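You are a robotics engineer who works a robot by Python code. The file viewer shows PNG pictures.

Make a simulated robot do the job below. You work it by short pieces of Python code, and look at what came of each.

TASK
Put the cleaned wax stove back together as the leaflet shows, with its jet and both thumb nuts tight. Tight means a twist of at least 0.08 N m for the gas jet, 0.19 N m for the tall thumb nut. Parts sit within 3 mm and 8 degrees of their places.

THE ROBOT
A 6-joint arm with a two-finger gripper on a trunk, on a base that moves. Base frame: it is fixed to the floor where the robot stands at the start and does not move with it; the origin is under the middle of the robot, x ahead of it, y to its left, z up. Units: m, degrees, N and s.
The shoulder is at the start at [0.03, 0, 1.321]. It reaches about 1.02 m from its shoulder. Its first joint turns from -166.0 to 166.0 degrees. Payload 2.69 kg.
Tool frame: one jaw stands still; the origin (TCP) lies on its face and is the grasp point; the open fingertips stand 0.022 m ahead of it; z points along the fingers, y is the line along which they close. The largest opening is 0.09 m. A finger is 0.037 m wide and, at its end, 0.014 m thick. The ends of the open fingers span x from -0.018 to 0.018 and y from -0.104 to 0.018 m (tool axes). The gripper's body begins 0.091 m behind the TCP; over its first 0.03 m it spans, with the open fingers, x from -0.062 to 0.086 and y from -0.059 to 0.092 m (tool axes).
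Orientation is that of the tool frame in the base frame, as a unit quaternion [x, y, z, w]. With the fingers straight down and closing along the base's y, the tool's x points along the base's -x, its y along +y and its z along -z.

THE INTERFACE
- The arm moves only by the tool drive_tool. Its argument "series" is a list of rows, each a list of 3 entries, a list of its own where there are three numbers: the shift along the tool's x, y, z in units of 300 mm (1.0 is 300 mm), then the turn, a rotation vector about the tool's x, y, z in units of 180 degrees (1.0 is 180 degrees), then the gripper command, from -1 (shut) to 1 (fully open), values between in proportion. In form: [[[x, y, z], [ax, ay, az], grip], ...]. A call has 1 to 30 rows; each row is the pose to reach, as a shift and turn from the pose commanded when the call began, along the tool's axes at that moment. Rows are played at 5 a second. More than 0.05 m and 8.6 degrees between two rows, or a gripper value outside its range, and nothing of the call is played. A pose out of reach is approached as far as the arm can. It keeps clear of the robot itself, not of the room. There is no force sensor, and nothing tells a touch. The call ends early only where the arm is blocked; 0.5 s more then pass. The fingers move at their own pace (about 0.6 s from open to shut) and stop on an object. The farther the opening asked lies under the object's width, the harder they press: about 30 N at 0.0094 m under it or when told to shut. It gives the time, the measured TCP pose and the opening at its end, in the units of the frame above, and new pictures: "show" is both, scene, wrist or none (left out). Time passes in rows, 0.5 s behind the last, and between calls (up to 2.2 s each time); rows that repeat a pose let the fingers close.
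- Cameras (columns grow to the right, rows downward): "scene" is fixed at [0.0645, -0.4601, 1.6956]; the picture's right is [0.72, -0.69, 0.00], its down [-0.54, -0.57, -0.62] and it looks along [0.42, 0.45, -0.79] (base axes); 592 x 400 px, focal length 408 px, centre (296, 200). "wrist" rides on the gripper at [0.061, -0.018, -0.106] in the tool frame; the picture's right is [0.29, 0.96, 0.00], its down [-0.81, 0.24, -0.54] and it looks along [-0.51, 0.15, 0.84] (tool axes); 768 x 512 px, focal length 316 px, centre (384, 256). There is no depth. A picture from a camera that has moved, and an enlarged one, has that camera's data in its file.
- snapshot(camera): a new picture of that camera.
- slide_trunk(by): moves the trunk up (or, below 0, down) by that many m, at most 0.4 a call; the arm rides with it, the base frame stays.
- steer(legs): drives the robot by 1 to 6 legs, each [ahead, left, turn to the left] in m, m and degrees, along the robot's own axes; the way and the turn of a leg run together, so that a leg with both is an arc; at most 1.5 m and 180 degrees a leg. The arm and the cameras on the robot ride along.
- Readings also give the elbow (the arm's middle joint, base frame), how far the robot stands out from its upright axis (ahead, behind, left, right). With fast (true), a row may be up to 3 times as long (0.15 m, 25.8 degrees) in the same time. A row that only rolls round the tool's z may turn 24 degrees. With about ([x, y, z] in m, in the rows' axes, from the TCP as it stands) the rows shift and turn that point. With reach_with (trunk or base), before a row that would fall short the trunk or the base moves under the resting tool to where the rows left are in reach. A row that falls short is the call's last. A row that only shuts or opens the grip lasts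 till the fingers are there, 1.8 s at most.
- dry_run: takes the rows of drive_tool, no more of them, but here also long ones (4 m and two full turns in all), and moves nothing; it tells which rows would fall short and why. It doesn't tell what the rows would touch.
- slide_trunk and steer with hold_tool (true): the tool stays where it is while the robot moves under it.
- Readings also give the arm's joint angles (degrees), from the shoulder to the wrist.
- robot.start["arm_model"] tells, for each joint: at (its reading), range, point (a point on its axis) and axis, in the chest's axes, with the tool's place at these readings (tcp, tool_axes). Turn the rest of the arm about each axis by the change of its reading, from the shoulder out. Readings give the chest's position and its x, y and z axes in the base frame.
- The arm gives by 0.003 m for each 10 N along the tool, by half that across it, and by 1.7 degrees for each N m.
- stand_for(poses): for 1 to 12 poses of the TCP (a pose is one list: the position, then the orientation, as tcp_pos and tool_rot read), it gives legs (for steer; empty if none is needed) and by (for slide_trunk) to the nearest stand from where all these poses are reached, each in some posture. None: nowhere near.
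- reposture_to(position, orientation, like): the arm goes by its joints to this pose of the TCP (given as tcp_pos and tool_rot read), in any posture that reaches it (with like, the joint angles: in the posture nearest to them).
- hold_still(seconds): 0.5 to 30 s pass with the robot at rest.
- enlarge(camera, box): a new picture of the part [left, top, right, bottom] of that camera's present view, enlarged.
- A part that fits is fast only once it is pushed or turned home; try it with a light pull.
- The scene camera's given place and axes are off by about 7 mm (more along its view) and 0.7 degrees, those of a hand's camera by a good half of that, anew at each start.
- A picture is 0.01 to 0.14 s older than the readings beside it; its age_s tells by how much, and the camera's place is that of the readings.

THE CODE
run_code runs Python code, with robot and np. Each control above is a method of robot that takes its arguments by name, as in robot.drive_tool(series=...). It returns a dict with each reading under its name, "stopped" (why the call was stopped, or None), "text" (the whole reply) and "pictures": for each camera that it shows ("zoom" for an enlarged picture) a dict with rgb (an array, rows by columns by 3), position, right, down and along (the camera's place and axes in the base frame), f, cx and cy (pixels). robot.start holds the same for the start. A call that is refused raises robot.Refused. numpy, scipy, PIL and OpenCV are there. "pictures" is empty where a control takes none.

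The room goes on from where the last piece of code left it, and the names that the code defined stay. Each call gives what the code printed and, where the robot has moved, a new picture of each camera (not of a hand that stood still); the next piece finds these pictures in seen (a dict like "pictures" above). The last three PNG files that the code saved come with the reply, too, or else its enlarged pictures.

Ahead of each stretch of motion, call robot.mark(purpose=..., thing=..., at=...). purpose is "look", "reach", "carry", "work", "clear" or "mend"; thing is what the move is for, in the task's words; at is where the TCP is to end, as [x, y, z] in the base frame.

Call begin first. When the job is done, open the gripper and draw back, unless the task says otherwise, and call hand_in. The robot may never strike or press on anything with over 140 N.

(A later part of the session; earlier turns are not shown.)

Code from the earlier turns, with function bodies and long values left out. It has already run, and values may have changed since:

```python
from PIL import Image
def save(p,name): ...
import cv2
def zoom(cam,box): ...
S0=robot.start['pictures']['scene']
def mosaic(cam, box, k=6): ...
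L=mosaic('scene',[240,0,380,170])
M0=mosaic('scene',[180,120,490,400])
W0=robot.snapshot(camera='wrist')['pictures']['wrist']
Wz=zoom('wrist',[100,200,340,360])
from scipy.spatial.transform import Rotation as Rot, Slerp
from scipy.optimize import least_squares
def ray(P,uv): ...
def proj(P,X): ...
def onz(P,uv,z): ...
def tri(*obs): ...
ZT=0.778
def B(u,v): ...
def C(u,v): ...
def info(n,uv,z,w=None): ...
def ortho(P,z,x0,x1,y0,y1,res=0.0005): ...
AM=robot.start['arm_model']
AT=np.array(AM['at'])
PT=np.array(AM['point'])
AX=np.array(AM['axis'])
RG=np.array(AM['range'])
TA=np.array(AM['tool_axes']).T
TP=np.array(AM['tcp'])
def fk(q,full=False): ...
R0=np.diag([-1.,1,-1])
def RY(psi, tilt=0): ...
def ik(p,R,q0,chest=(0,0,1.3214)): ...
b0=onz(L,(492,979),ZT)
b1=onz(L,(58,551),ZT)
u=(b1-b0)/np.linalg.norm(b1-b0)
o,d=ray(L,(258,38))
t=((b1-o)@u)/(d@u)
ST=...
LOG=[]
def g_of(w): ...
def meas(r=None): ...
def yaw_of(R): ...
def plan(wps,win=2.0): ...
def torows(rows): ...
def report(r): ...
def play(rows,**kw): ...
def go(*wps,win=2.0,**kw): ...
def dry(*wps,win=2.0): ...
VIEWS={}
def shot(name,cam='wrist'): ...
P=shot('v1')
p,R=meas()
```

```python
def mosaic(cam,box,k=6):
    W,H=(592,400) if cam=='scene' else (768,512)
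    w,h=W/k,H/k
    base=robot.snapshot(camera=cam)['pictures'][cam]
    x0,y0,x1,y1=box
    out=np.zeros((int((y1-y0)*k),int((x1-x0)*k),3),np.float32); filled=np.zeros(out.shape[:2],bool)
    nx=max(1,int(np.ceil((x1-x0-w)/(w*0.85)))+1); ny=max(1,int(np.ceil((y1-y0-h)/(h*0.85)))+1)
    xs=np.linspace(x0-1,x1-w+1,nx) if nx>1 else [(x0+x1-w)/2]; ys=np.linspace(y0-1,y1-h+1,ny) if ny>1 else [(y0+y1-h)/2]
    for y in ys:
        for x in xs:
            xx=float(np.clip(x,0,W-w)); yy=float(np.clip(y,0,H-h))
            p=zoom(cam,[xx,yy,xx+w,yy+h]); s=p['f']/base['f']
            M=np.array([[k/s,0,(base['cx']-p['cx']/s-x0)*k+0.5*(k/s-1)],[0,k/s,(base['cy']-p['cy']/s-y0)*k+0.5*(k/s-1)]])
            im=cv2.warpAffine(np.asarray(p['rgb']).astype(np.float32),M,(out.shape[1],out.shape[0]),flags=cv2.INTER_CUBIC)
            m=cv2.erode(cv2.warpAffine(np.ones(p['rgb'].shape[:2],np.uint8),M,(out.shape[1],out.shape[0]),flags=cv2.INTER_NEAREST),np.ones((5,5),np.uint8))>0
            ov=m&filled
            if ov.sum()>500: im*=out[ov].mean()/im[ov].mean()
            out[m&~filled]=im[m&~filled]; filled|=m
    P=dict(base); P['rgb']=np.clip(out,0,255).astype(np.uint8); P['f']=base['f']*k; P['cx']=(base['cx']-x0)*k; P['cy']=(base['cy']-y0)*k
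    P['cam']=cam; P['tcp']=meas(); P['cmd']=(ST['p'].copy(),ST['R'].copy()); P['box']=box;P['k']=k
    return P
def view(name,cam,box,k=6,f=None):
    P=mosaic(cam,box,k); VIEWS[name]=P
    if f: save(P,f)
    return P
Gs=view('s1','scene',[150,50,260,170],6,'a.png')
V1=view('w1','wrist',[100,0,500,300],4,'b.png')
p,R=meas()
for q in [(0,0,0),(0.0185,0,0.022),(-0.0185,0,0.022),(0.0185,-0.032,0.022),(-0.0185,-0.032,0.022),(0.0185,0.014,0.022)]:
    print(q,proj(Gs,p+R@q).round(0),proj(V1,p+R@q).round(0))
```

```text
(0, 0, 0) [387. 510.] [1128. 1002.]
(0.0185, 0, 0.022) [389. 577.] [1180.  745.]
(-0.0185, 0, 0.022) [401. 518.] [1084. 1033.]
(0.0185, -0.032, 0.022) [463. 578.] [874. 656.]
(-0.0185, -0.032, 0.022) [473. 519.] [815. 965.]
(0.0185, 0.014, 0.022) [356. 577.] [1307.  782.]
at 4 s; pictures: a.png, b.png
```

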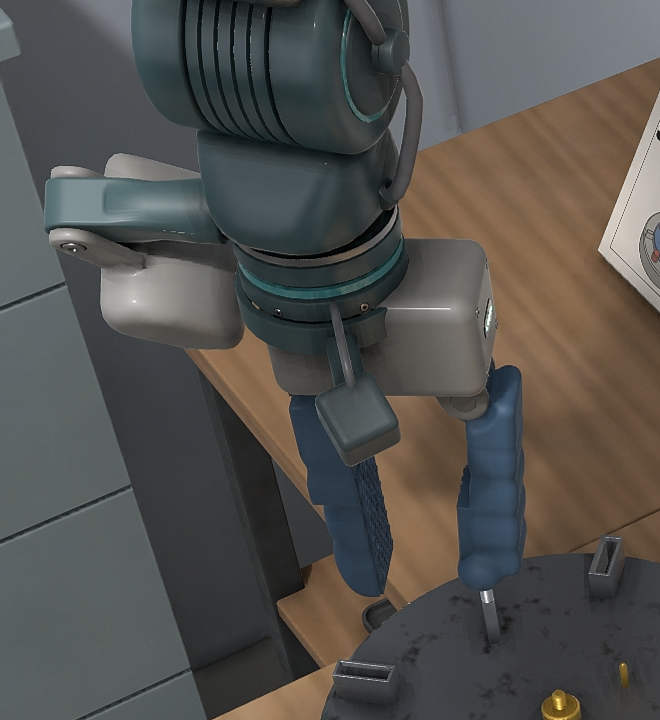

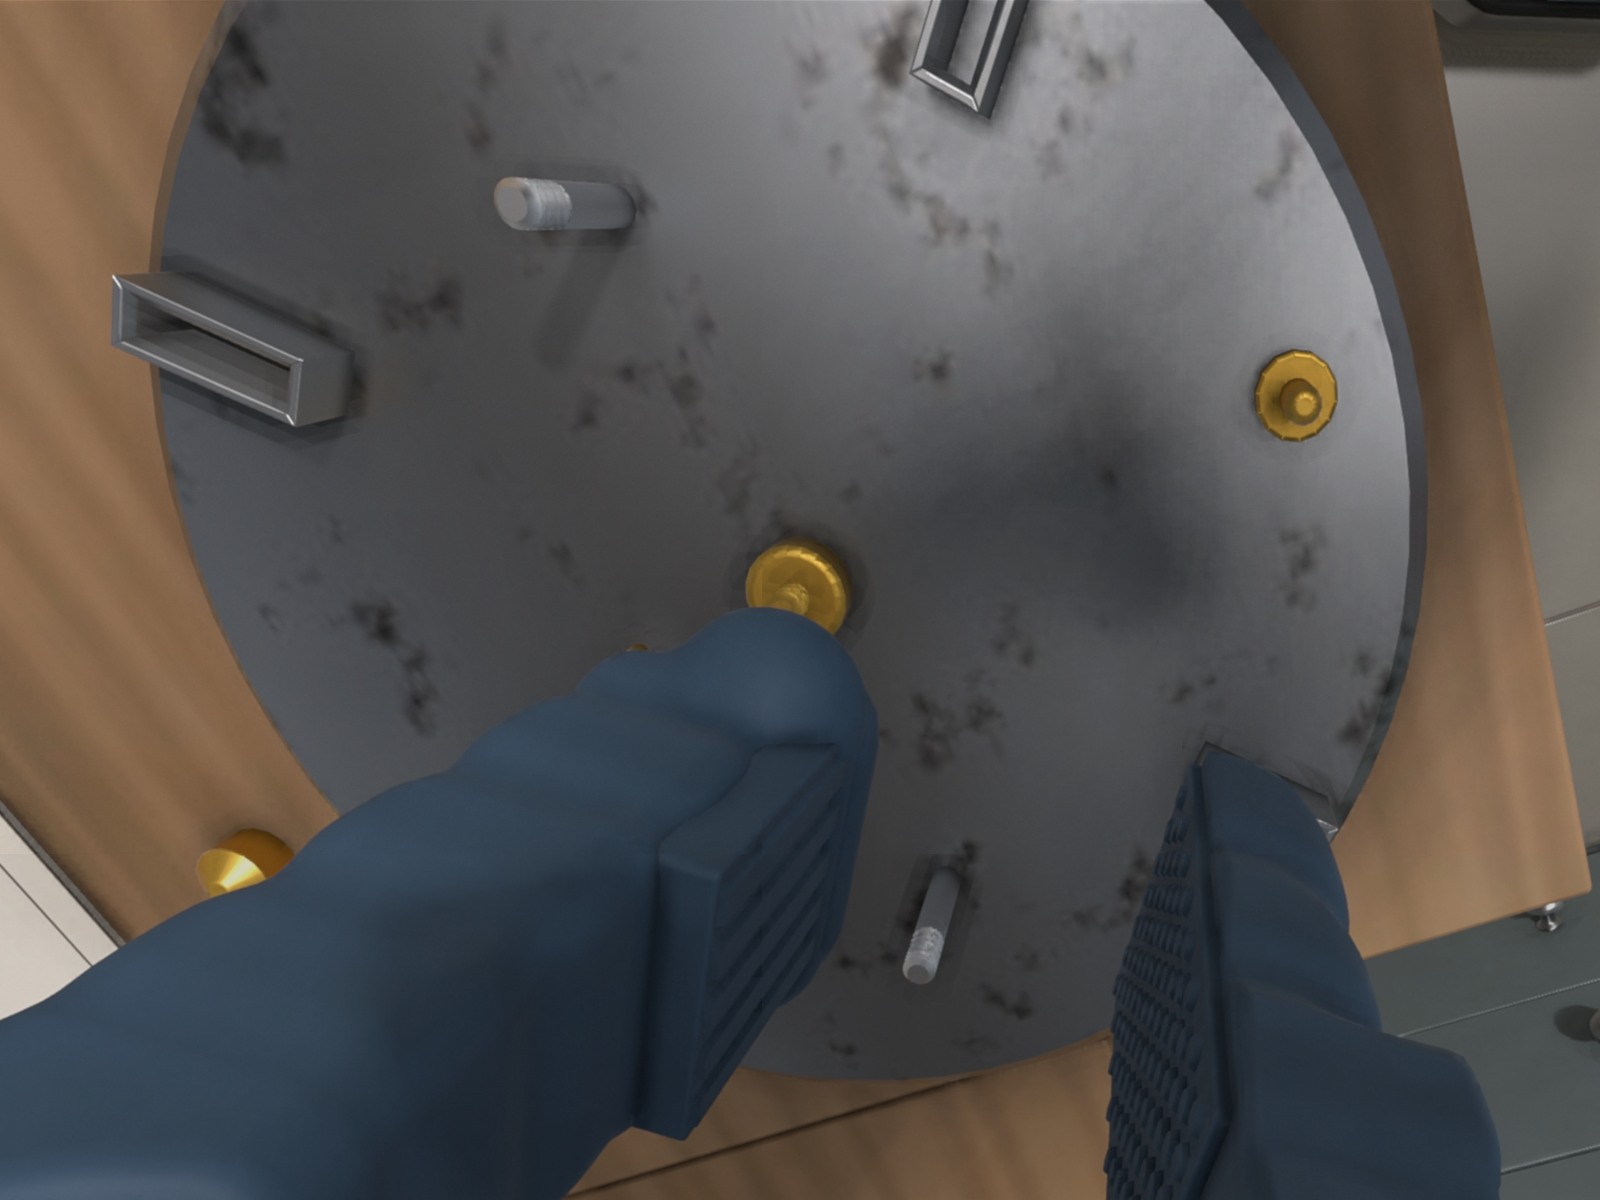

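```python
view('w1full','wrist',[0,0,768,512],3)
robot.mark(purpose='reach',thing='gas jet',at=[0.666,0.211,0.812])
r=go(dict(p=[0.60,0.22,0.95],R=RY(78)),dict(p=[0.664,0.211,0.875],R=RY(90)))
V2=view('w2','wrist',[0,0,768,512],3)
Image.fromarray(V2['rgb'][:1100,600:]).save('b.png')
Gs=view('s2','scene',[195,70,335,215],6,'a.png')
P=V2;p,R=meas(); print(R.T@(P['position']-p), R.T@P['right'],R.T@P['along'])
```

```text
t 6.2 tcp [0.6634 0.2096 0.8761] yaw 90.2 open 0.0321 | meas-cmd mm [-0.6 -1.4  1.1] deg [-0.08  0.08  0.16] q [-18.4, 74.8, 0.0, 67.5, -0.1, 37.5, -71.6] 
[ 0.0583 -0.018  -0.1052] [0.2866 0.958  0.0015] [-0.5145  0.1527  0.8438]
at 6 s; pictures: scene, wrist, b.png, a.png
```

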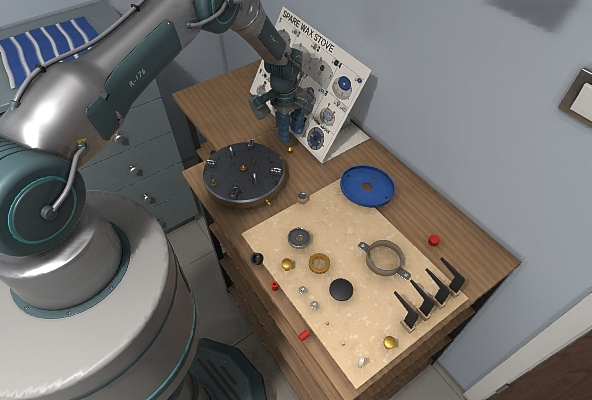

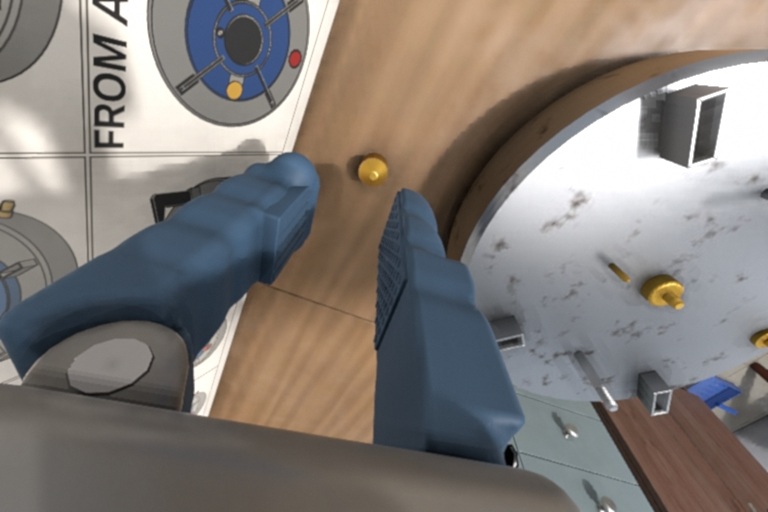

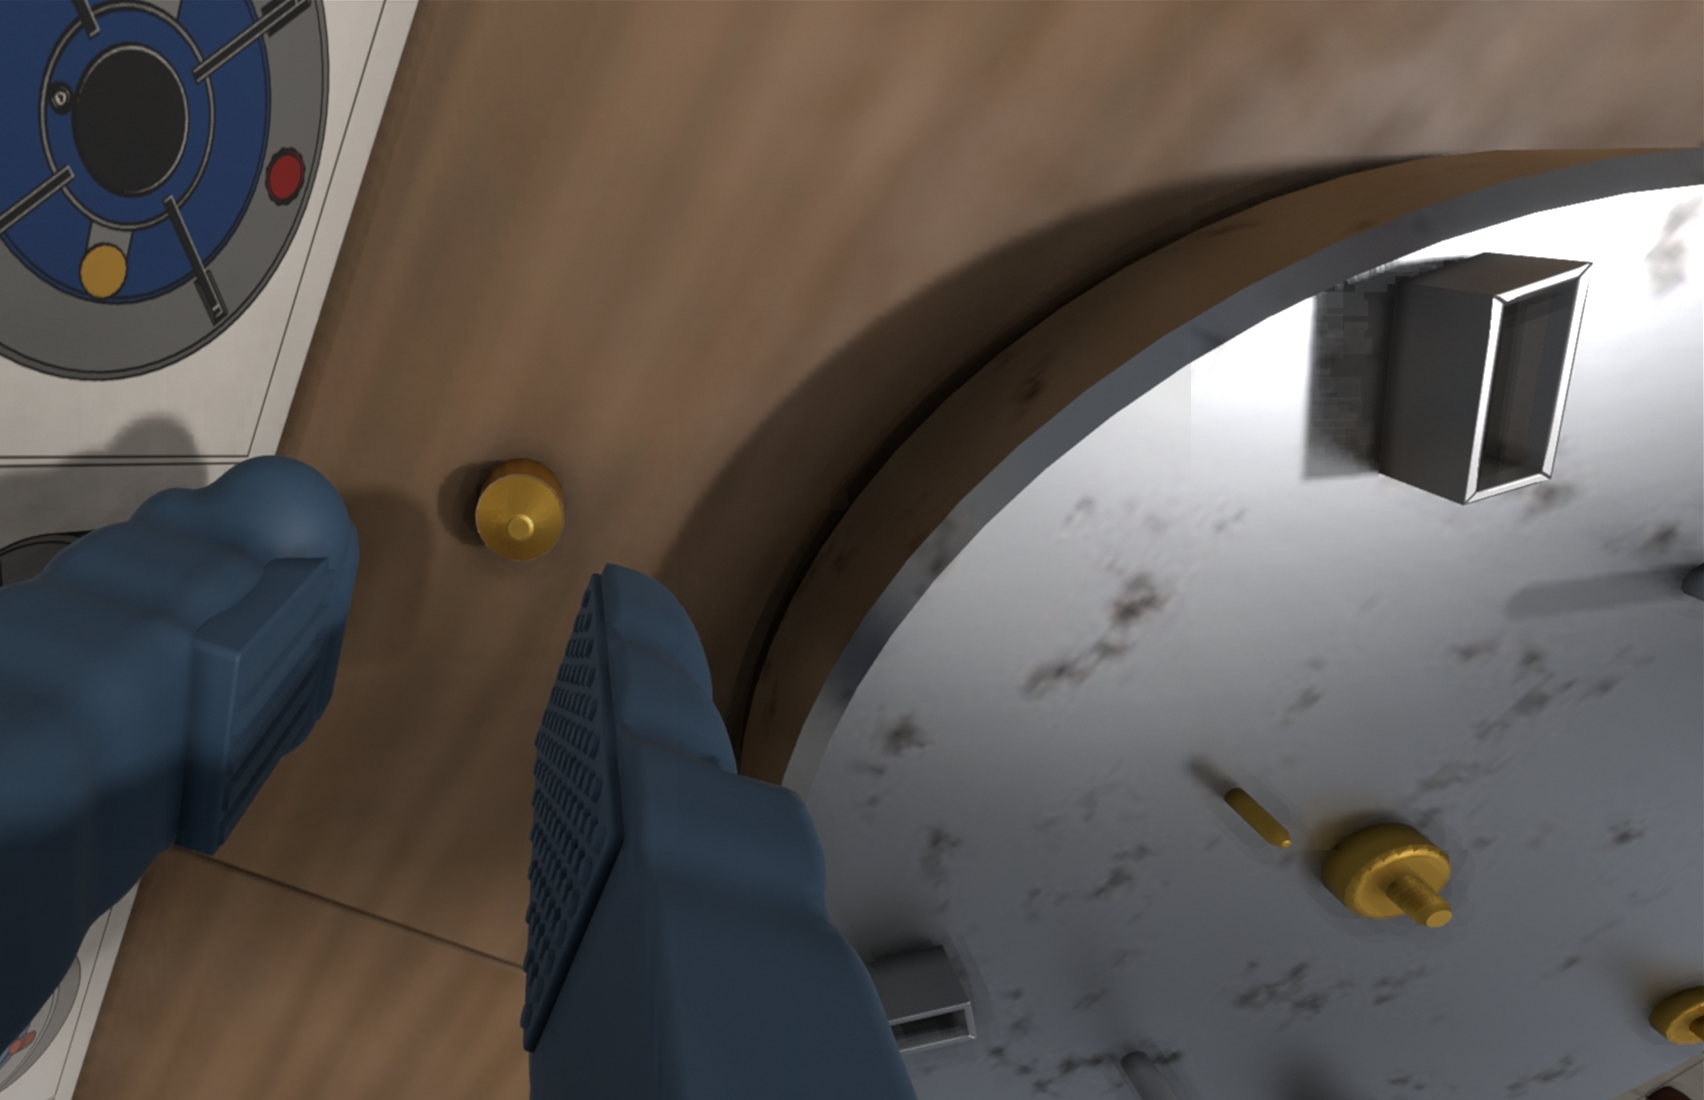

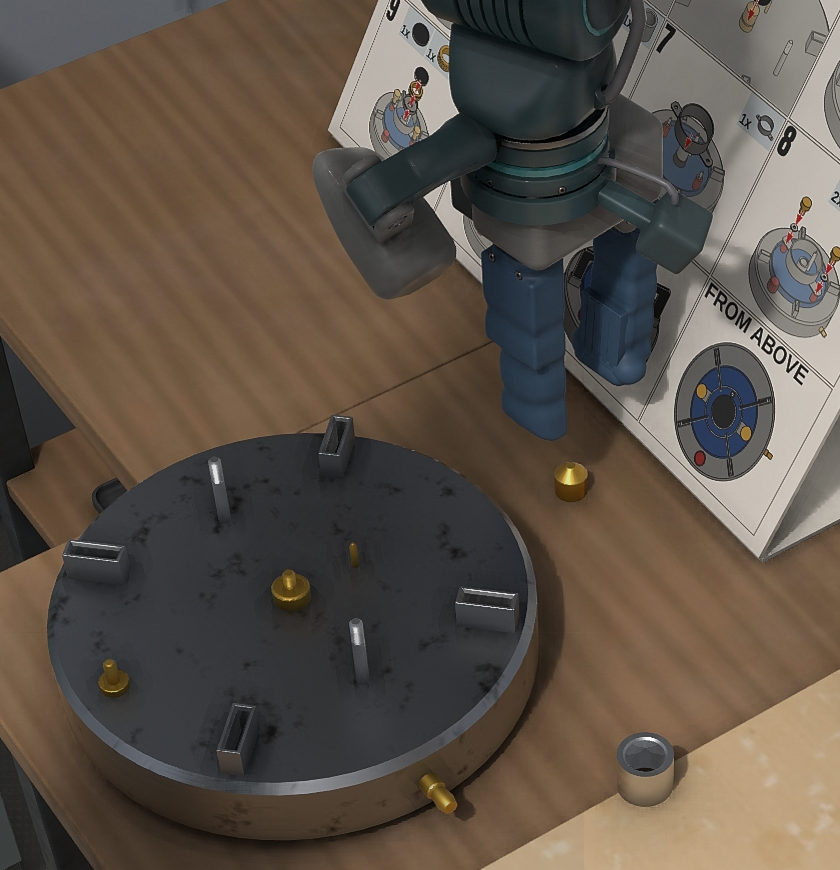

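```python
CO=np.array([0.061,-0.018,-0.106])
def camR(P): return np.array([P['right'],P['down'],P['along']]).T
W0['cmd']=(np.array(robot.start['tcp_pos']),RY(0)); W0['tcp']=meas(robot.start); VIEWS['w0']=W0
for n in ['w0','w1','w2']:
    P=VIEWS[n]; p,R=P['cmd']; print(n,'cam in cmd frame',R.T@(P['position']-p),(R.T@camR(P)).T.ravel())
for p,R,r in LOG:
    q=r['joint angles']; pp,RR=fk(q); CA=np.array(r['chest axes']).T
    print(r['chest position'],r['chest axes'],r['robot x, y, heading'], (CA@pp+r['chest position']-p)*1000, (pp+[0,0,1.3214]-p)*1000)
from PIL import ImageDraw
def crops(items,f='a.png',half=30,s=4,cols=6):
    n=len(items); rows=(n+cols-1)//cols; S=2*half*s
    out=Image.new('RGB',(min(cols,n)*S,rows*S)); 
    for i,(lab,P,uv) in enumerate(items):
        if isinstance(P,str): P=VIEWS[P]
        M=np.array([[s,0,-(uv[0]-half)*s+0.5*(s-1)],[0,s,-(uv[1]-half)*s+0.5*(s-1)]],float)
        im=cv2.warpAffine(np.asarray(P['rgb']).astype(np.uint8),M,(S,S),flags=cv2.INTER_CUBIC)
        lo,hi=np.percentile(im,[0.5,99.8]); im=np.clip((im.astype(float)-lo)/(hi-lo+1e-6),0,1)**0.8*255
        im=Image.fromarray(im.astype(np.uint8)); d=ImageDraw.Draw(im); c=S/2
        for a,b in [((c-14,c),(c-4,c)),((c+4,c),(c+14,c)),((c,c-14),(c,c-4)),((c,c+4),(c,c+14))]: d.line([a,b],fill=(0,255,0))
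        d.text((2,2),'%s (%.0f,%.0f)'%(lab,uv[0],uv[1]),fill=(0,255,255)); d.rectangle([0,0,S,S],outline=(0,0,0))
        out.paste(im,((i%cols)*S,(i//cols)*S))
    out.save(f)
OBS={'jet':{'w2':(1119,526),'s2':(570,466)},
'c':{'w2':(2038,916),'s2':(289,573)},
'pin':{'w2':(1887,843),'s2':(353,544)},
'studL':{'w1':(919,971),'w2':(1839,1224),'s2':(214,460)},
'studR':{'w1':(511,203),'s2':(356,622)},
'valve':{'w1':(1305,404),'s2':(110,662)},
'sFR1':{'w1':(114,276),'w2':(2094,295),'s2':(518,596)},
'sFR2':{'w1':(112,344),'w2':(2066,503),'s2':(517,590)},
'sFR3':{'w1':(303,361),'w2':(2190,263),'s2':(457,600)},
'sFR4':{'w1':(295,425),'w2':(2153,477),'s2':(459,589)},
}
crops([(n+' '+v,v,uv) for n,o in OBS.items() for v,uv in o.items()])
```

```text
w0 cam in cmd frame [ 0.0598 -0.0174 -0.1042] [ 0.2883  0.9576  0.0013 -0.8094  0.2444 -0.534  -0.5116  0.153   0.8455]
w1 cam in cmd frame [ 0.0627 -0.0182 -0.1052] [ 0.291   0.9567 -0.0043 -0.8094  0.2438 -0.5343 -0.5102  0.159   0.8453]
w2 cam in cmd frame [ 0.0595 -0.0177 -0.1064] [ 0.2893  0.9572 -0.0003 -0.8083  0.2441 -0.5359 -0.5129  0.1553  0.8443]
[0.003, 0.0018, 1.3207] [[1.0, 0.0, -0.0029], [0.0, 1.0, -0.0015], [0.0029, 0.0015, 1.0]] [0.0022, 0.0009, -0.2] [-3.7725 -4.1607  2.713 ] [-5.7681 -5.4412  5.0681]
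[0.0053, 0.001, 1.32] [[1.0, -0.0001, -0.0039], [0.0001, 1.0, -0.0013], [0.0039, 0.0013, 1.0]] [0.0022, 0.0009, -0.2] [-2.3629 -3.8016  2.2189] [-5.9678 -4.1639  6.4541]
at 6 s; pictures: a.png
```

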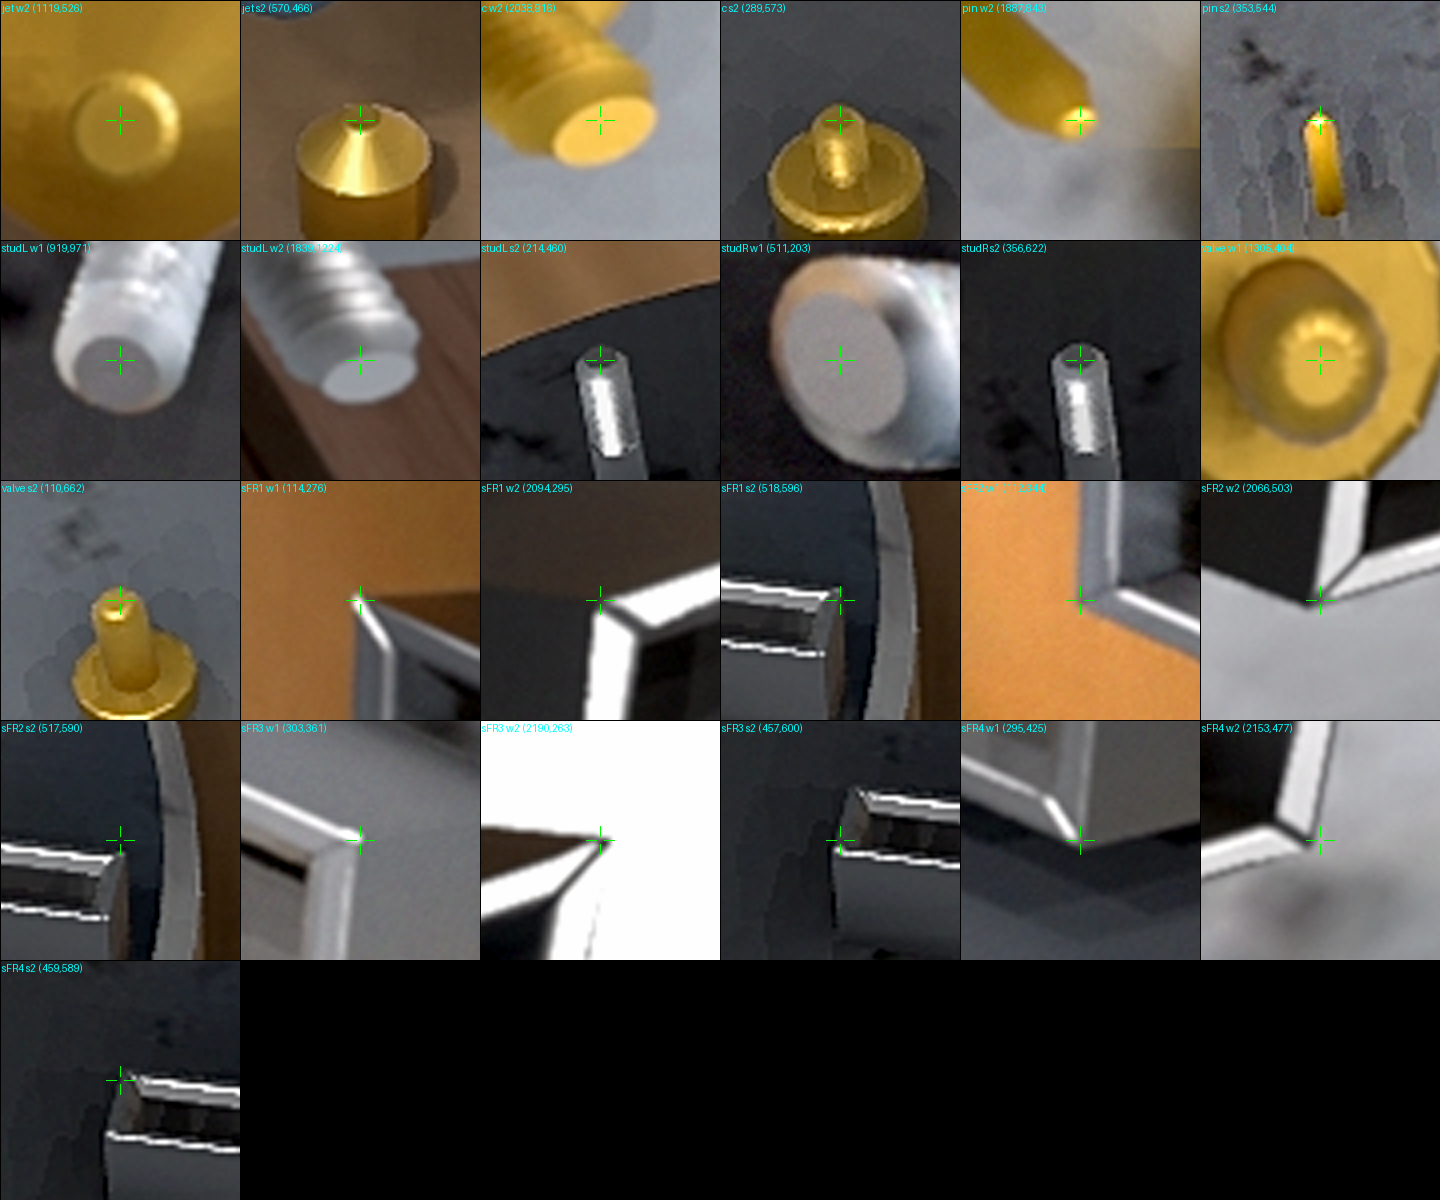

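```python
OBS={'jet':{'w2':(1120,527.3),'s2':(570.3,465.8)},
'c':{'w2':(2039,916.7),'s2':(288.5,572.5)},
'pin':{'w2':(1886.3,843.5),'s2':(352.5,543.5)},
'studL':{'w1':(917.7,974.3),'w2':(1841.3,1228.5),'s2':(214.2,460)},
'studR':{'w1':(512,203.7),'s2':(356,621.7)},
'valve':{'w1':(1304.7,404),'s2':(109.5,662.5)},
'sFR1':{'w1':(112.5,275),'w2':(2093.5,295.5),'s2':(514.5,610)},
'sFR2':{'w1':(111.7,344.5),'w2':(2064.5,504.5),'s2':(517.5,594)},
'sFR3':{'w1':(303.5,360.5),'w2':(2192.5,263),'s2':(455.5,602.5)},
'sFR4':{'w1':(295,426),'w2':(2151.7,478.5),'s2':(460.5,587.5)},
}
def plane_im(P,o,e1,e2,n1,n2,res):
    A,Bq=np.meshgrid(np.arange(n1)*res,np.arange(n2)*res)
    X=o+A[...,None]*e1+Bq[...,None]*e2
    uv=proj(P,X).astype(np.float32); dep=(X-P['position'])@P['along']
    g=cv2.cvtColor(np.asarray(P['rgb']).astype(np.uint8),cv2.COLOR_RGB2GRAY).astype(np.float32)
    sc=np.median(P['f']/np.abs(dep))*res
    if sc>1.5: g=cv2.GaussianBlur(g,(0,0),sc*0.45)
    im=cv2.remap(g,uv[...,0],uv[...,1],cv2.INTER_LINEAR)
    ok=(uv[...,0]>2)&(uv[...,1]>2)&(uv[...,0]<g.shape[1]-3)&(uv[...,1]<g.shape[0]-3)&(dep>0)
    l=np.log(im+8); hp=cv2.GaussianBlur(l,(0,0),1.2)-cv2.GaussianBlur(l,(0,0),8)
    hp[~ok]=0
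    return hp,ok
def match_plane(ref,oth,o,e1,e2,s1,s2,tag,mask=None,res=0.0004,h=22,srch=22,thr=0.72,N=150):
    n1,n2=int(s1/res),int(s2/res)
    a,oka=plane_im(cal(ref),o,e1,e2,n1,n2,res); b,okb=plane_im(cal(oth),o,e1,e2,n1,n2,res)
    m=cv2.erode(oka.astype(np.uint8),np.ones((2*h+9,2*h+9),np.uint8))
    if mask is not None:
        A,Bq=np.meshgrid(np.arange(n1)*res,np.arange(n2)*res); m&=mask(o+A[...,None]*e1+Bq[...,None]*e2).astype(np.uint8)
    pts=cv2.goodFeaturesToTrack(a,N,0.003,h*0.8,mask=m,blockSize=9)
    out=[]
    if pts is None: return out
    for x,y in pts[:,0].astype(int):
        H=h+srch
        if x<H or y<H or x>=n1-H or y>=n2-H or not okb[y-h-4:y+h+4,x-h-4:x+h+4].all(): continue
        c=cv2.matchTemplate(b[y-H:y+H+1,x-H:x+H+1],a[y-h:y+h+1,x-h:x+h+1],cv2.TM_CCOEFF_NORMED)
        j,i=np.unravel_index(c.argmax(),c.shape)
        if c[j,i]<thr or min(i,j)==0 or max(i,j)==2*srch: continue
        dx=(c[j,i-1]-c[j,i+1])/(2*(c[j,i-1]-2*c[j,i]+c[j,i+1])); dy=(c[j-1,i]-c[j+1,i])/(2*(c[j-1,i]-2*c[j,i]+c[j+1,i]))
        Xa=o+x*res*e1+y*res*e2; Xb=Xa+(i+dx-srch)*res*e1+(j+dy-srch)*res*e2
        out.append(('%s_%s_%d_%d'%(tag,ref,x,y),proj(cal(ref),Xa),proj(cal(oth),Xb),Xb-Xa))
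    if len(out)>3:
        d=np.array([q[3] for q in out]); md=np.median(d,0); 
        out=[q for q in out if np.linalg.norm(q[3]-md)<0.003]
        print(tag,oth,len(out),'shift',md*1000)
    else: out=[]
    for n,ua,ub,_ in out: OBS.setdefault(n,{})[ref]=tuple(ua); OBS[n][oth]=tuple(ub)
    return out
CAL={'s':np.zeros(6),'w':np.zeros(6),'v':{}}
M0['cam']='scene'; VIEWS['m0']=M0; L['cam']='scene'; VIEWS['L']=L; W0['cam']='wrist'; Wz['cam']='wrist'
RC=None
def rv(v): return Rot.from_rotvec(v).as_matrix()
def ortho_R(Rm):
    U,_,Vt=np.linalg.svd(Rm); return U@Vt
RC=ortho_R(np.mean([VIEWS[n]['tcp'][1].T@camR(VIEWS[n]) for n in ['w0','w1','w2']],0))
def toolpose(P,dv=None):
    # mean of the TCP reading and of the one that the camera's reading implies
    p,R=P['tcp']; R2=ortho_R(camR(P))@RC.T; Rm=ortho_R(R+R2); p2=P['position']-Rm@CO
    pm=(p+p2)/2
    if dv is not None: pm=pm+dv[:3]; Rm=rv(dv[3:])@Rm
    return pm,Rm
def cal(n,C_=None):
    C_=C_ or CAL
    P=VIEWS[n] if isinstance(n,str) else n; Q=dict(P)
    if P['cam']=='scene':
        pos=P['position']+C_['s'][:3]; Rm=rv(C_['s'][3:])@ortho_R(camR(P))
    else:
        p,R=toolpose(P,C_['v'].get(n) if isinstance(n,str) else None)
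        pos=p+R@(CO+C_['w'][:3]); Rm=R@rv(C_['w'][3:])@RC; Q['tool']=(p,R)
    Q['position']=pos;Q['right'],Q['down'],Q['along']=Rm.T
    Q['cx']=P['cx']-0.5;Q['cy']=P['cy']-0.5
    return Q
ex,ey,ez=np.eye(3)
cs=np.array([0.4942,0.2086,0.826])
def stove_mask(X): return np.linalg.norm(X[...,:2]-cs[:2],axis=-1)<0.10
for v in ['w1full','w1','w2']:
    if v!='w1full': match_plane('s2',v,cs-[.14,.14,0],ex,ey,.28,.28,'top',stove_mask,thr=0.65)
lu=u; lv=np.array([0.8636,0.0866,1.0473])-b0; lv-=lu*(lv@lu); lv/=np.linalg.norm(lv)
for v in ['w2']: match_plane('L',v,b0-0.02*lu-0.02*lv,lu,lv,.46,.33,'leaf',thr=0.7,srch=30,N=500)
print(len(OBS))
```

```text
top w1 33 shift [ 1.787  -1.3048  0.    ]
leaf w2 11 shift [-3.7127 -3.3715 -5.413 ]
54
at 6 s; pictures: none, as the robot has not moved
```

```python
def show(P,box,s=2,f='a.png',pts=(),lines=(),gam=0.7,grid=50,ret=False):
    if isinstance(P,str): P=VIEWS[P]
    x0,y0,x1,y1=box
    M=np.array([[s,0,-x0*s+0.5*(s-1)],[0,s,-y0*s+0.5*(s-1)]],float)
    im=cv2.warpAffine(np.asarray(P['rgb']).astype(np.uint8),M,(int((x1-x0)*s),int((y1-y0)*s)),flags=cv2.INTER_CUBIC)
    hi=np.percentile(im,99.7); im=np.clip(im/hi,0,1)**gam*255
    im=Image.fromarray(im.astype(np.uint8)); d=ImageDraw.Draw(im)
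    T=lambda q:((q[0]-x0+.5)*s-.5,(q[1]-y0+.5)*s-.5)
    if grid:
        for x in range(int(np.ceil(x0/grid))*grid,int(x1),grid): d.line([(T((x,0))[0],0),(T((x,0))[0],8)],fill=(255,255,0)); d.text((T((x,0))[0]+2,8),str(x),fill=(255,255,0))
        for y in range(int(np.ceil(y0/grid))*grid,int(y1),grid): d.line([(0,T((0,y))[1]),(8,T((0,y))[1])],fill=(255,255,0)); d.text((10,T((0,y))[1]-5),str(y),fill=(255,255,0))
    for q in pts:
        x,y=T(q); d.line([(x-5,y),(x+5,y)],fill=(0,255,0)); d.line([(x,y-5),(x,y+5)],fill=(0,255,0))
    for i,l in enumerate(lines):
        for q in l: x,y=T(q); d.point((x,y),fill=[(0,255,0),(255,0,255),(0,255,255),(255,0,0)][i%4]); d.point((x+1,y),fill=[(0,255,0),(255,0,255),(0,255,255),(255,0,0)][i%4])
    if ret: return im
    im.save(f)
show('s1',[280,360,540,620],4,'a.png',gam=0.6,grid=20)
show('s2',[470,220,690,460],4,'b.png',gam=0.6,grid=20)
show('w2',[650,420,1450,1100],1.5,'c.png',gam=0.6)
```

```text
at 6 s; pictures: a.png, b.png, c.png
```

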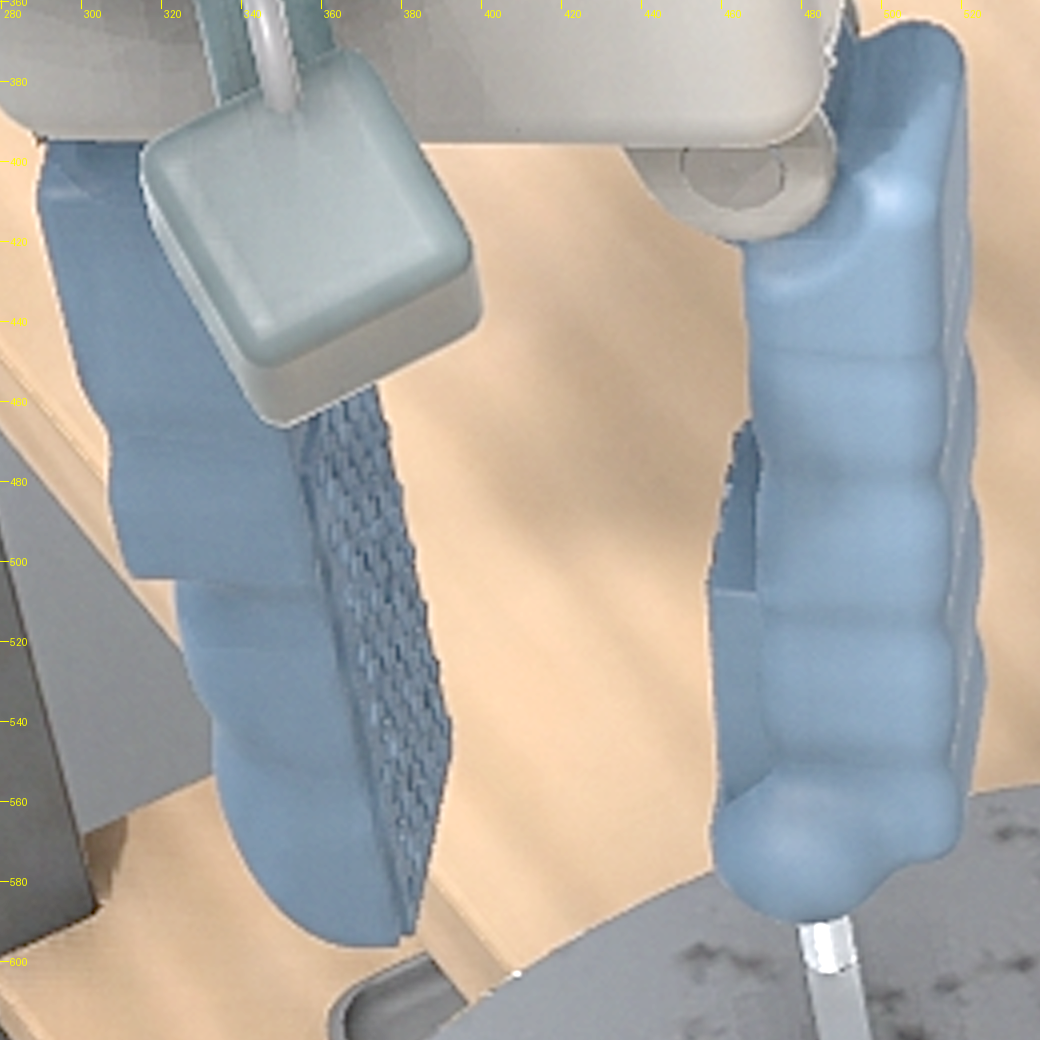

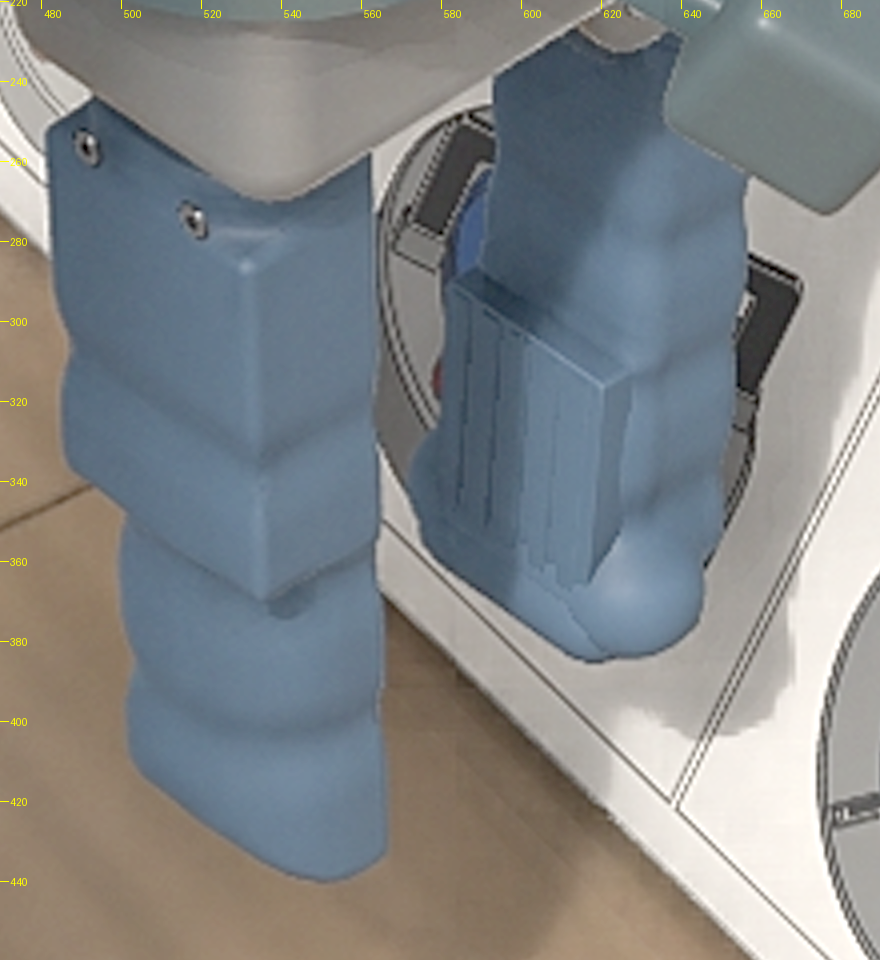

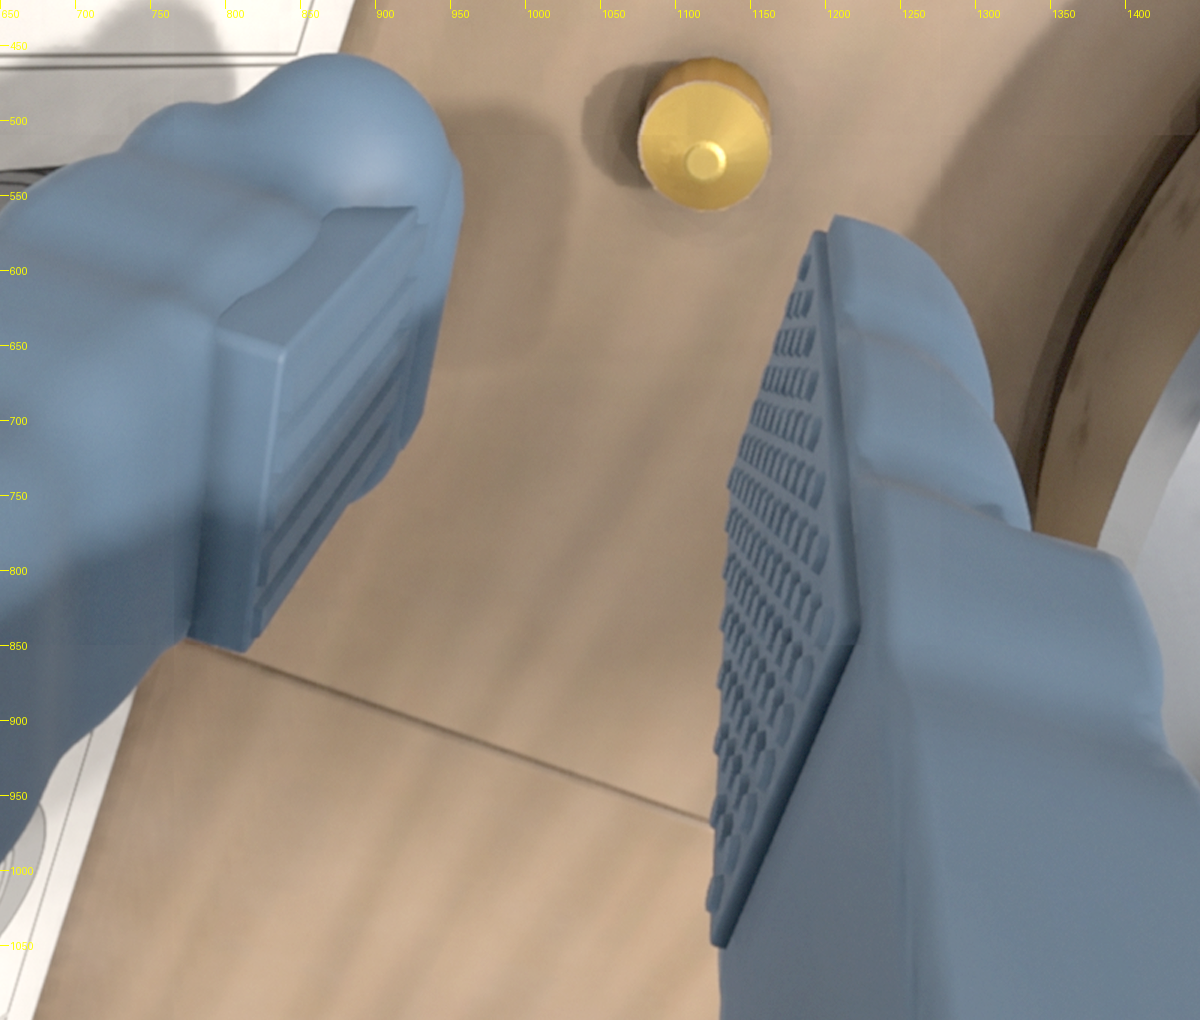

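```python
TOBS={'F1':{'w2':(1194,574),'s1':(383,593)},
'F2':{'w2':(1135,752),'s1':(392.5,545)},
'M1':{'w2':(837,657),'s1':(457,508),'s2':(620,316)},
'M2':{'w2':(815,852),'s1':(464,468),'s2':(583,291)},
'M3':{'w2':(927,558),'s1':(460,562),'s2':(616,366)},
'PV':{'w2':(330,1098),'s1':(462.5,403)},
'K':{'w2':(1396,792),'s1':(313,504),'s2':(535,369)}}
SAME={'s1':'w1','s2':'w2'}
PTS={};TPTS={}
def BA(verbose=True):
    names=[n for n,o in OBS.items() if len(o)>1]; tn=list(TOBS)
    wv=sorted({v for o in OBS.values() for v in o if VIEWS[v]['cam']=='wrist'}|{SAME.get(v,v) for o in TOBS.values() for v in o})
    allv=sorted({v for o in list(OBS.values())+list(TOBS.values()) for v in o}|set(wv))
    cams={v:cal(v) for v in allv}
    X0=np.array([PTS[n] if n in PTS else tri(*[(cams[v],uv) for v,uv in OBS[n].items()])[0] for n in names])
    def tcam(v,cams):
        p,R=cams[SAME.get(v,v)]['tool']; Q=dict(cams[v])
        Q['position']=R.T@(Q['position']-p)
        for k in ['right','down','along']: Q[k]=R.T@Q[k]
        return Q
    T0=np.array([tri(*[(tcam(v,cams),uv) for v,uv in TOBS[n].items()])[0] for n in tn])
    x0=np.r_[CAL['s'],CAL['w'],np.concatenate([CAL['v'].get(v,np.zeros(6)) for v in wv]),0.826,X0.ravel(),T0.ravel()]
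    nv=12+6*len(wv)
    byv={v:([i for i,n in enumerate(names) if v in OBS[n]],np.array([OBS[n][v] for n in names if v in OBS[n]])) for v in allv}
    top=[i for i,n in enumerate(names) if n.startswith('top_')]
    def unpack(x):
        C_={'s':x[:6],'w':x[6:12],'v':{v:x[12+6*i:18+6*i] for i,v in enumerate(wv)}}
        return C_,x[nv],x[nv+1:nv+1+X0.size].reshape(-1,3),x[nv+1+X0.size:].reshape(-1,3)
    def f(x,parts=False):
        C_,zt,X,T=unpack(x); cams={v:cal(v,C_) for v in allv}; res={}
        for v,(ii,uv) in byv.items():
            if ii:
                dep=(X[ii]-cams[v]['position'])@cams[v]['along']
                res[v]=((proj(cams[v],X[ii])-uv)*(dep/cams[v]['f'])[:,None]/0.0002).ravel()
        for i,n in enumerate(tn):
            rr=[]
            for v,uv in TOBS[n].items():
                Q=tcam(v,cams); rr.append((proj(Q,T[i])-uv)*((T[i]-Q['position'])@Q['along'])/Q['f']/0.0004)
            res['T'+n]=np.concatenate(rr)
        res['plane']=(X[top,2]-zt)/0.0001
        Tn=dict(zip(tn,T))
        res['pad']=np.r_[Tn['F1'][1]/0.001,Tn['F2'][1]/0.001,(Tn['F1'][0]+Tn['F2'][0])/0.001,(Tn['F1'][2]-0.021)/0.002,(Tn['F1'][1:]-Tn['F2'][1:])/0.0003,(Tn['M1'][1:]-Tn['M2'][1:])/0.0003]
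        res['ps']=C_['s']/np.r_[[.006]*3,[.009]*3]; res['pw']=C_['w']/np.r_[[.003]*3,[.005]*3]
        res['pv']=np.concatenate([C_['v'][v]/np.r_[[.0007]*3,[.002]*3] for v in wv])
        return res if parts else np.concatenate(list(res.values()))
    s=least_squares(f,x0,loss='soft_l1',f_scale=2.,x_scale=0.001,max_nfev=40)
    C_,zt,X,T=unpack(s.x); CAL.update(s=C_['s'],w=C_['w']); CAL['v'].update(C_['v']); CAL['zt']=zt
    PTS.update(dict(zip(names,X))); TPTS.update(dict(zip(tn,T)))
    if verbose:
        print('scene',C_['s'][:3]*1000,np.degrees(C_['s'][3:]),'wrist',C_['w'][:3]*1000,np.degrees(C_['w'][3:]),'ztop',zt)
        for v in wv: print(v,(C_['v'][v][:3]*1000).round(2),np.degrees(C_['v'][v][3:]).round(2))
        print({k:round(float(np.sqrt(np.mean(r**2))),2) for k,r in f(s.x,True).items()})
        for n in names:
            if '_' not in n: print(n,PTS[n])
        for n in tn: print(n,(TPTS[n]*1000).round(1))
BA()
```

```text
scene [12.6471  9.347  -9.6456] [ 0.3206  0.0366 -0.0797] wrist [ 1.4222 -0.7259 -5.5801] [ 0.6083 -0.1141  0.1381] ztop 0.8433338957053983
w1 [ 1.19 -0.19 -0.71] [ 0.15 -0.13  0.12]
w2 [-1.51  0.09  0.86] [-0.2  -0.08 -0.13]
{'L': 0.78, 's2': 0.56, 'w1': 6.16, 'w2': 30.15, 'TF1': 0.24, 'TF2': 1.79, 'TM1': 0.32, 'TM2': 0.58, 'TM3': 0.31, 'TPV': 0.22, 'TK': 0.43, 'plane': 0.18, 'pad': 0.4, 'ps': 1.28, 'pw': 1.2, 'pv': 1.27}
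jet [0.672  0.2046 0.8166]
c [0.5013 0.2111 0.8599]
pin [0.5354 0.2063 0.8581]
studL [0.51   0.2732 0.8823]
studR [0.4925 0.1496 0.8823]
valve [0.4089 0.224  0.8598]
sFR1 [0.5647 0.1264 0.8534]
sFR2 [0.57   0.1299 0.8576]
sFR3 [0.5431 0.1425 0.862 ]
sFR4 [0.5492 0.1459 0.8647]
F1 [15.1  0.3 22. ]
F2 [-15.8   0.3  22. ]
M1 [ 13.4 -37.7 -25.7]
M2 [-11.8 -37.6 -25.7]
M3 [ 13.6 -35.1   4.4]
PV [ 12.6 -47.2 -80.7]
K [ 17.   20.1 -30.4]
at 6 s; pictures: none, as the robot has not moved
```

```python
OBS['sFR1']['w2']=(2192.5,263);OBS['sFR2']['w2']=(2093.5,295.5);OBS['sFR3']['w2']=(2151.7,478.5);OBS['sFR4']['w2']=(2064.5,504.5)
CAL={'s':np.zeros(6),'w':np.zeros(6),'v':{}};PTS={}
BA()
```

```text
scene [ 4.4945  0.8205 -1.8736] [ 0.3649 -0.0274 -0.201 ] wrist [ 3.3183 -1.366  -6.7311] [ 0.5685 -0.2299  0.1232] ztop 0.8425454209476639
w1 [ 0.04  0.01 -0.08] [ 0.03 -0.12 -0.02]
w2 [-0.1  -0.02  0.1 ] [-0.07 -0.01  0.02]
{'L': 0.74, 's2': 0.58, 'w1': 0.44, 'w2': 0.48, 'TF1': 0.39, 'TF2': 1.61, 'TM1': 0.43, 'TM2': 0.61, 'TM3': 0.39, 'TPV': 0.05, 'TK': 0.55, 'plane': 0.18, 'pad': 0.43, 'ps': 0.47, 'pw': 1.37, 'pv': 0.36}
jet [0.6737 0.2039 0.8145]
c [0.5005 0.21   0.8589]
pin [0.5351 0.2052 0.8569]
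studL [0.5093 0.2727 0.8819]
studR [0.4913 0.1476 0.8819]
valve [0.4069 0.2231 0.859 ]
sFR1 [0.5609 0.1205 0.8579]
sFR2 [0.5691 0.1268 0.8577]
sFR3 [0.5443 0.1426 0.858 ]
sFR4 [0.5527 0.1487 0.8577]
F1 [15.7  0.1 23. ]
F2 [-15.9   0.2  23.1]
M1 [ 14.3 -38.5 -25.5]
M2 [-11.4 -38.4 -25.4]
M3 [ 14.4 -35.8   5. ]
PV [ 13.9 -48.2 -81.5]
K [ 17.7  20.3 -30.1]
at 6 s; pictures: none, as the robot has not moved
```

```python
Wz['cmd']=W0['cmd'];Wz['tcp']=W0['tcp'];VIEWS['wz']=Wz
c=cal('wz')
crops([(n,'wz',proj(c,PTS[n])) for n in ['jet','c','pin','studL','valve']],half=20,s=6,cols=5)
match_plane('s2','wz',cs-[.14,.14,-0.0165],ex,ey,.28,.28,'top',stove_mask,thr=0.6)
match_plane('s2','w2',cs-[.14,.14,-0.0165],ex,ey,.28,.28,'top',stove_mask,thr=0.6)
print([ (n,proj(c,PTS[n])) for n in ['jet','c','pin','studL','valve']])
```

```text
top wz 41 shift [-1.5952 -0.9661  0.    ]
top w2 40 shift [ 1.0915 -0.3273  0.    ]
[('jet', array([294.2474, 503.0206])), ('c', array([248.4912, 344.9526])), ('pin', array([243.9098, 391.1931])), ('studL', array([363.5083, 422.3574])), ('valve', array([269.7524, 192.722 ]))]
at 6 s; pictures: a.png
```

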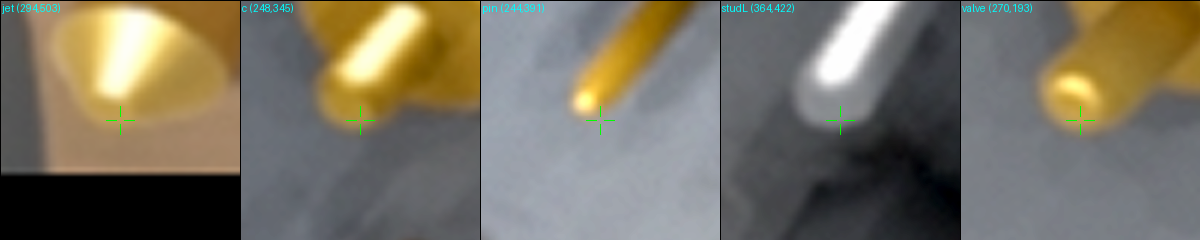

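```python
for n,uv in [('jet',(293,500.3)),('c',(246,342.5)),('pin',(241,388.5)),('studL',(361,419.5)),('valve',(267.7,190))]: OBS[n]['wz']=uv
BA()
c=cal('m0')
print(onz(c,(13,313),0.79),tri((c,(13,313)),(cal('wz'),(655,137))))
```

```text
scene [ 5.4531 -0.1895 -3.6422] [ 0.4169 -0.0921 -0.09  ] wrist [ 3.6097 -1.4447 -6.8813] [ 0.5322 -0.3508  0.0485] ztop 0.8426509037660989
w1 [ 0.15 -0.32 -0.28] [ 0.01 -0.13 -0.01]
w2 [-0.25  0.08  0.36] [-0.08 -0.02 -0.  ]
wz [ 0.03  0.24 -0.03] [ 0.04 -0.03  0.02]
{'L': 0.76, 's2': 0.7, 'w1': 0.47, 'w2': 0.46, 'wz': 0.68, 'TF1': 0.42, 'TF2': 1.62, 'TM1': 0.42, 'TM2': 0.64, 'TM3': 0.37, 'TPV': 0.04, 'TK': 0.54, 'plane': 0.24, 'pad': 0.42, 'ps': 0.56, 'pw': 1.41, 'pv': 0.41}
jet [0.6737 0.2042 0.8149]
c [0.5004 0.2098 0.8595]
pin [0.535  0.205  0.8575]
studL [0.5091 0.2725 0.8825]
studR [0.4915 0.1475 0.882 ]
valve [0.4072 0.223  0.859 ]
sFR1 [0.5609 0.1205 0.8585]
sFR2 [0.5691 0.1268 0.8583]
sFR3 [0.5443 0.1426 0.8585]
sFR4 [0.5527 0.1487 0.8583]
F1 [15.8  0.2 22.8]
F2 [-15.9   0.3  22.8]
M1 [ 14.3 -38.5 -25.7]
M2 [-11.3 -38.3 -25.7]
M3 [ 14.5 -35.8   4.7]
PV [ 14.1 -48.2 -81.8]
K [ 17.9  20.3 -30.4]
[0.3878 0.3701 0.79  ] (array([0.3839, 0.3688, 0.788 ]), [4.58, 4.58])
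at 6 s; pictures: none, as the robot has not moved
```

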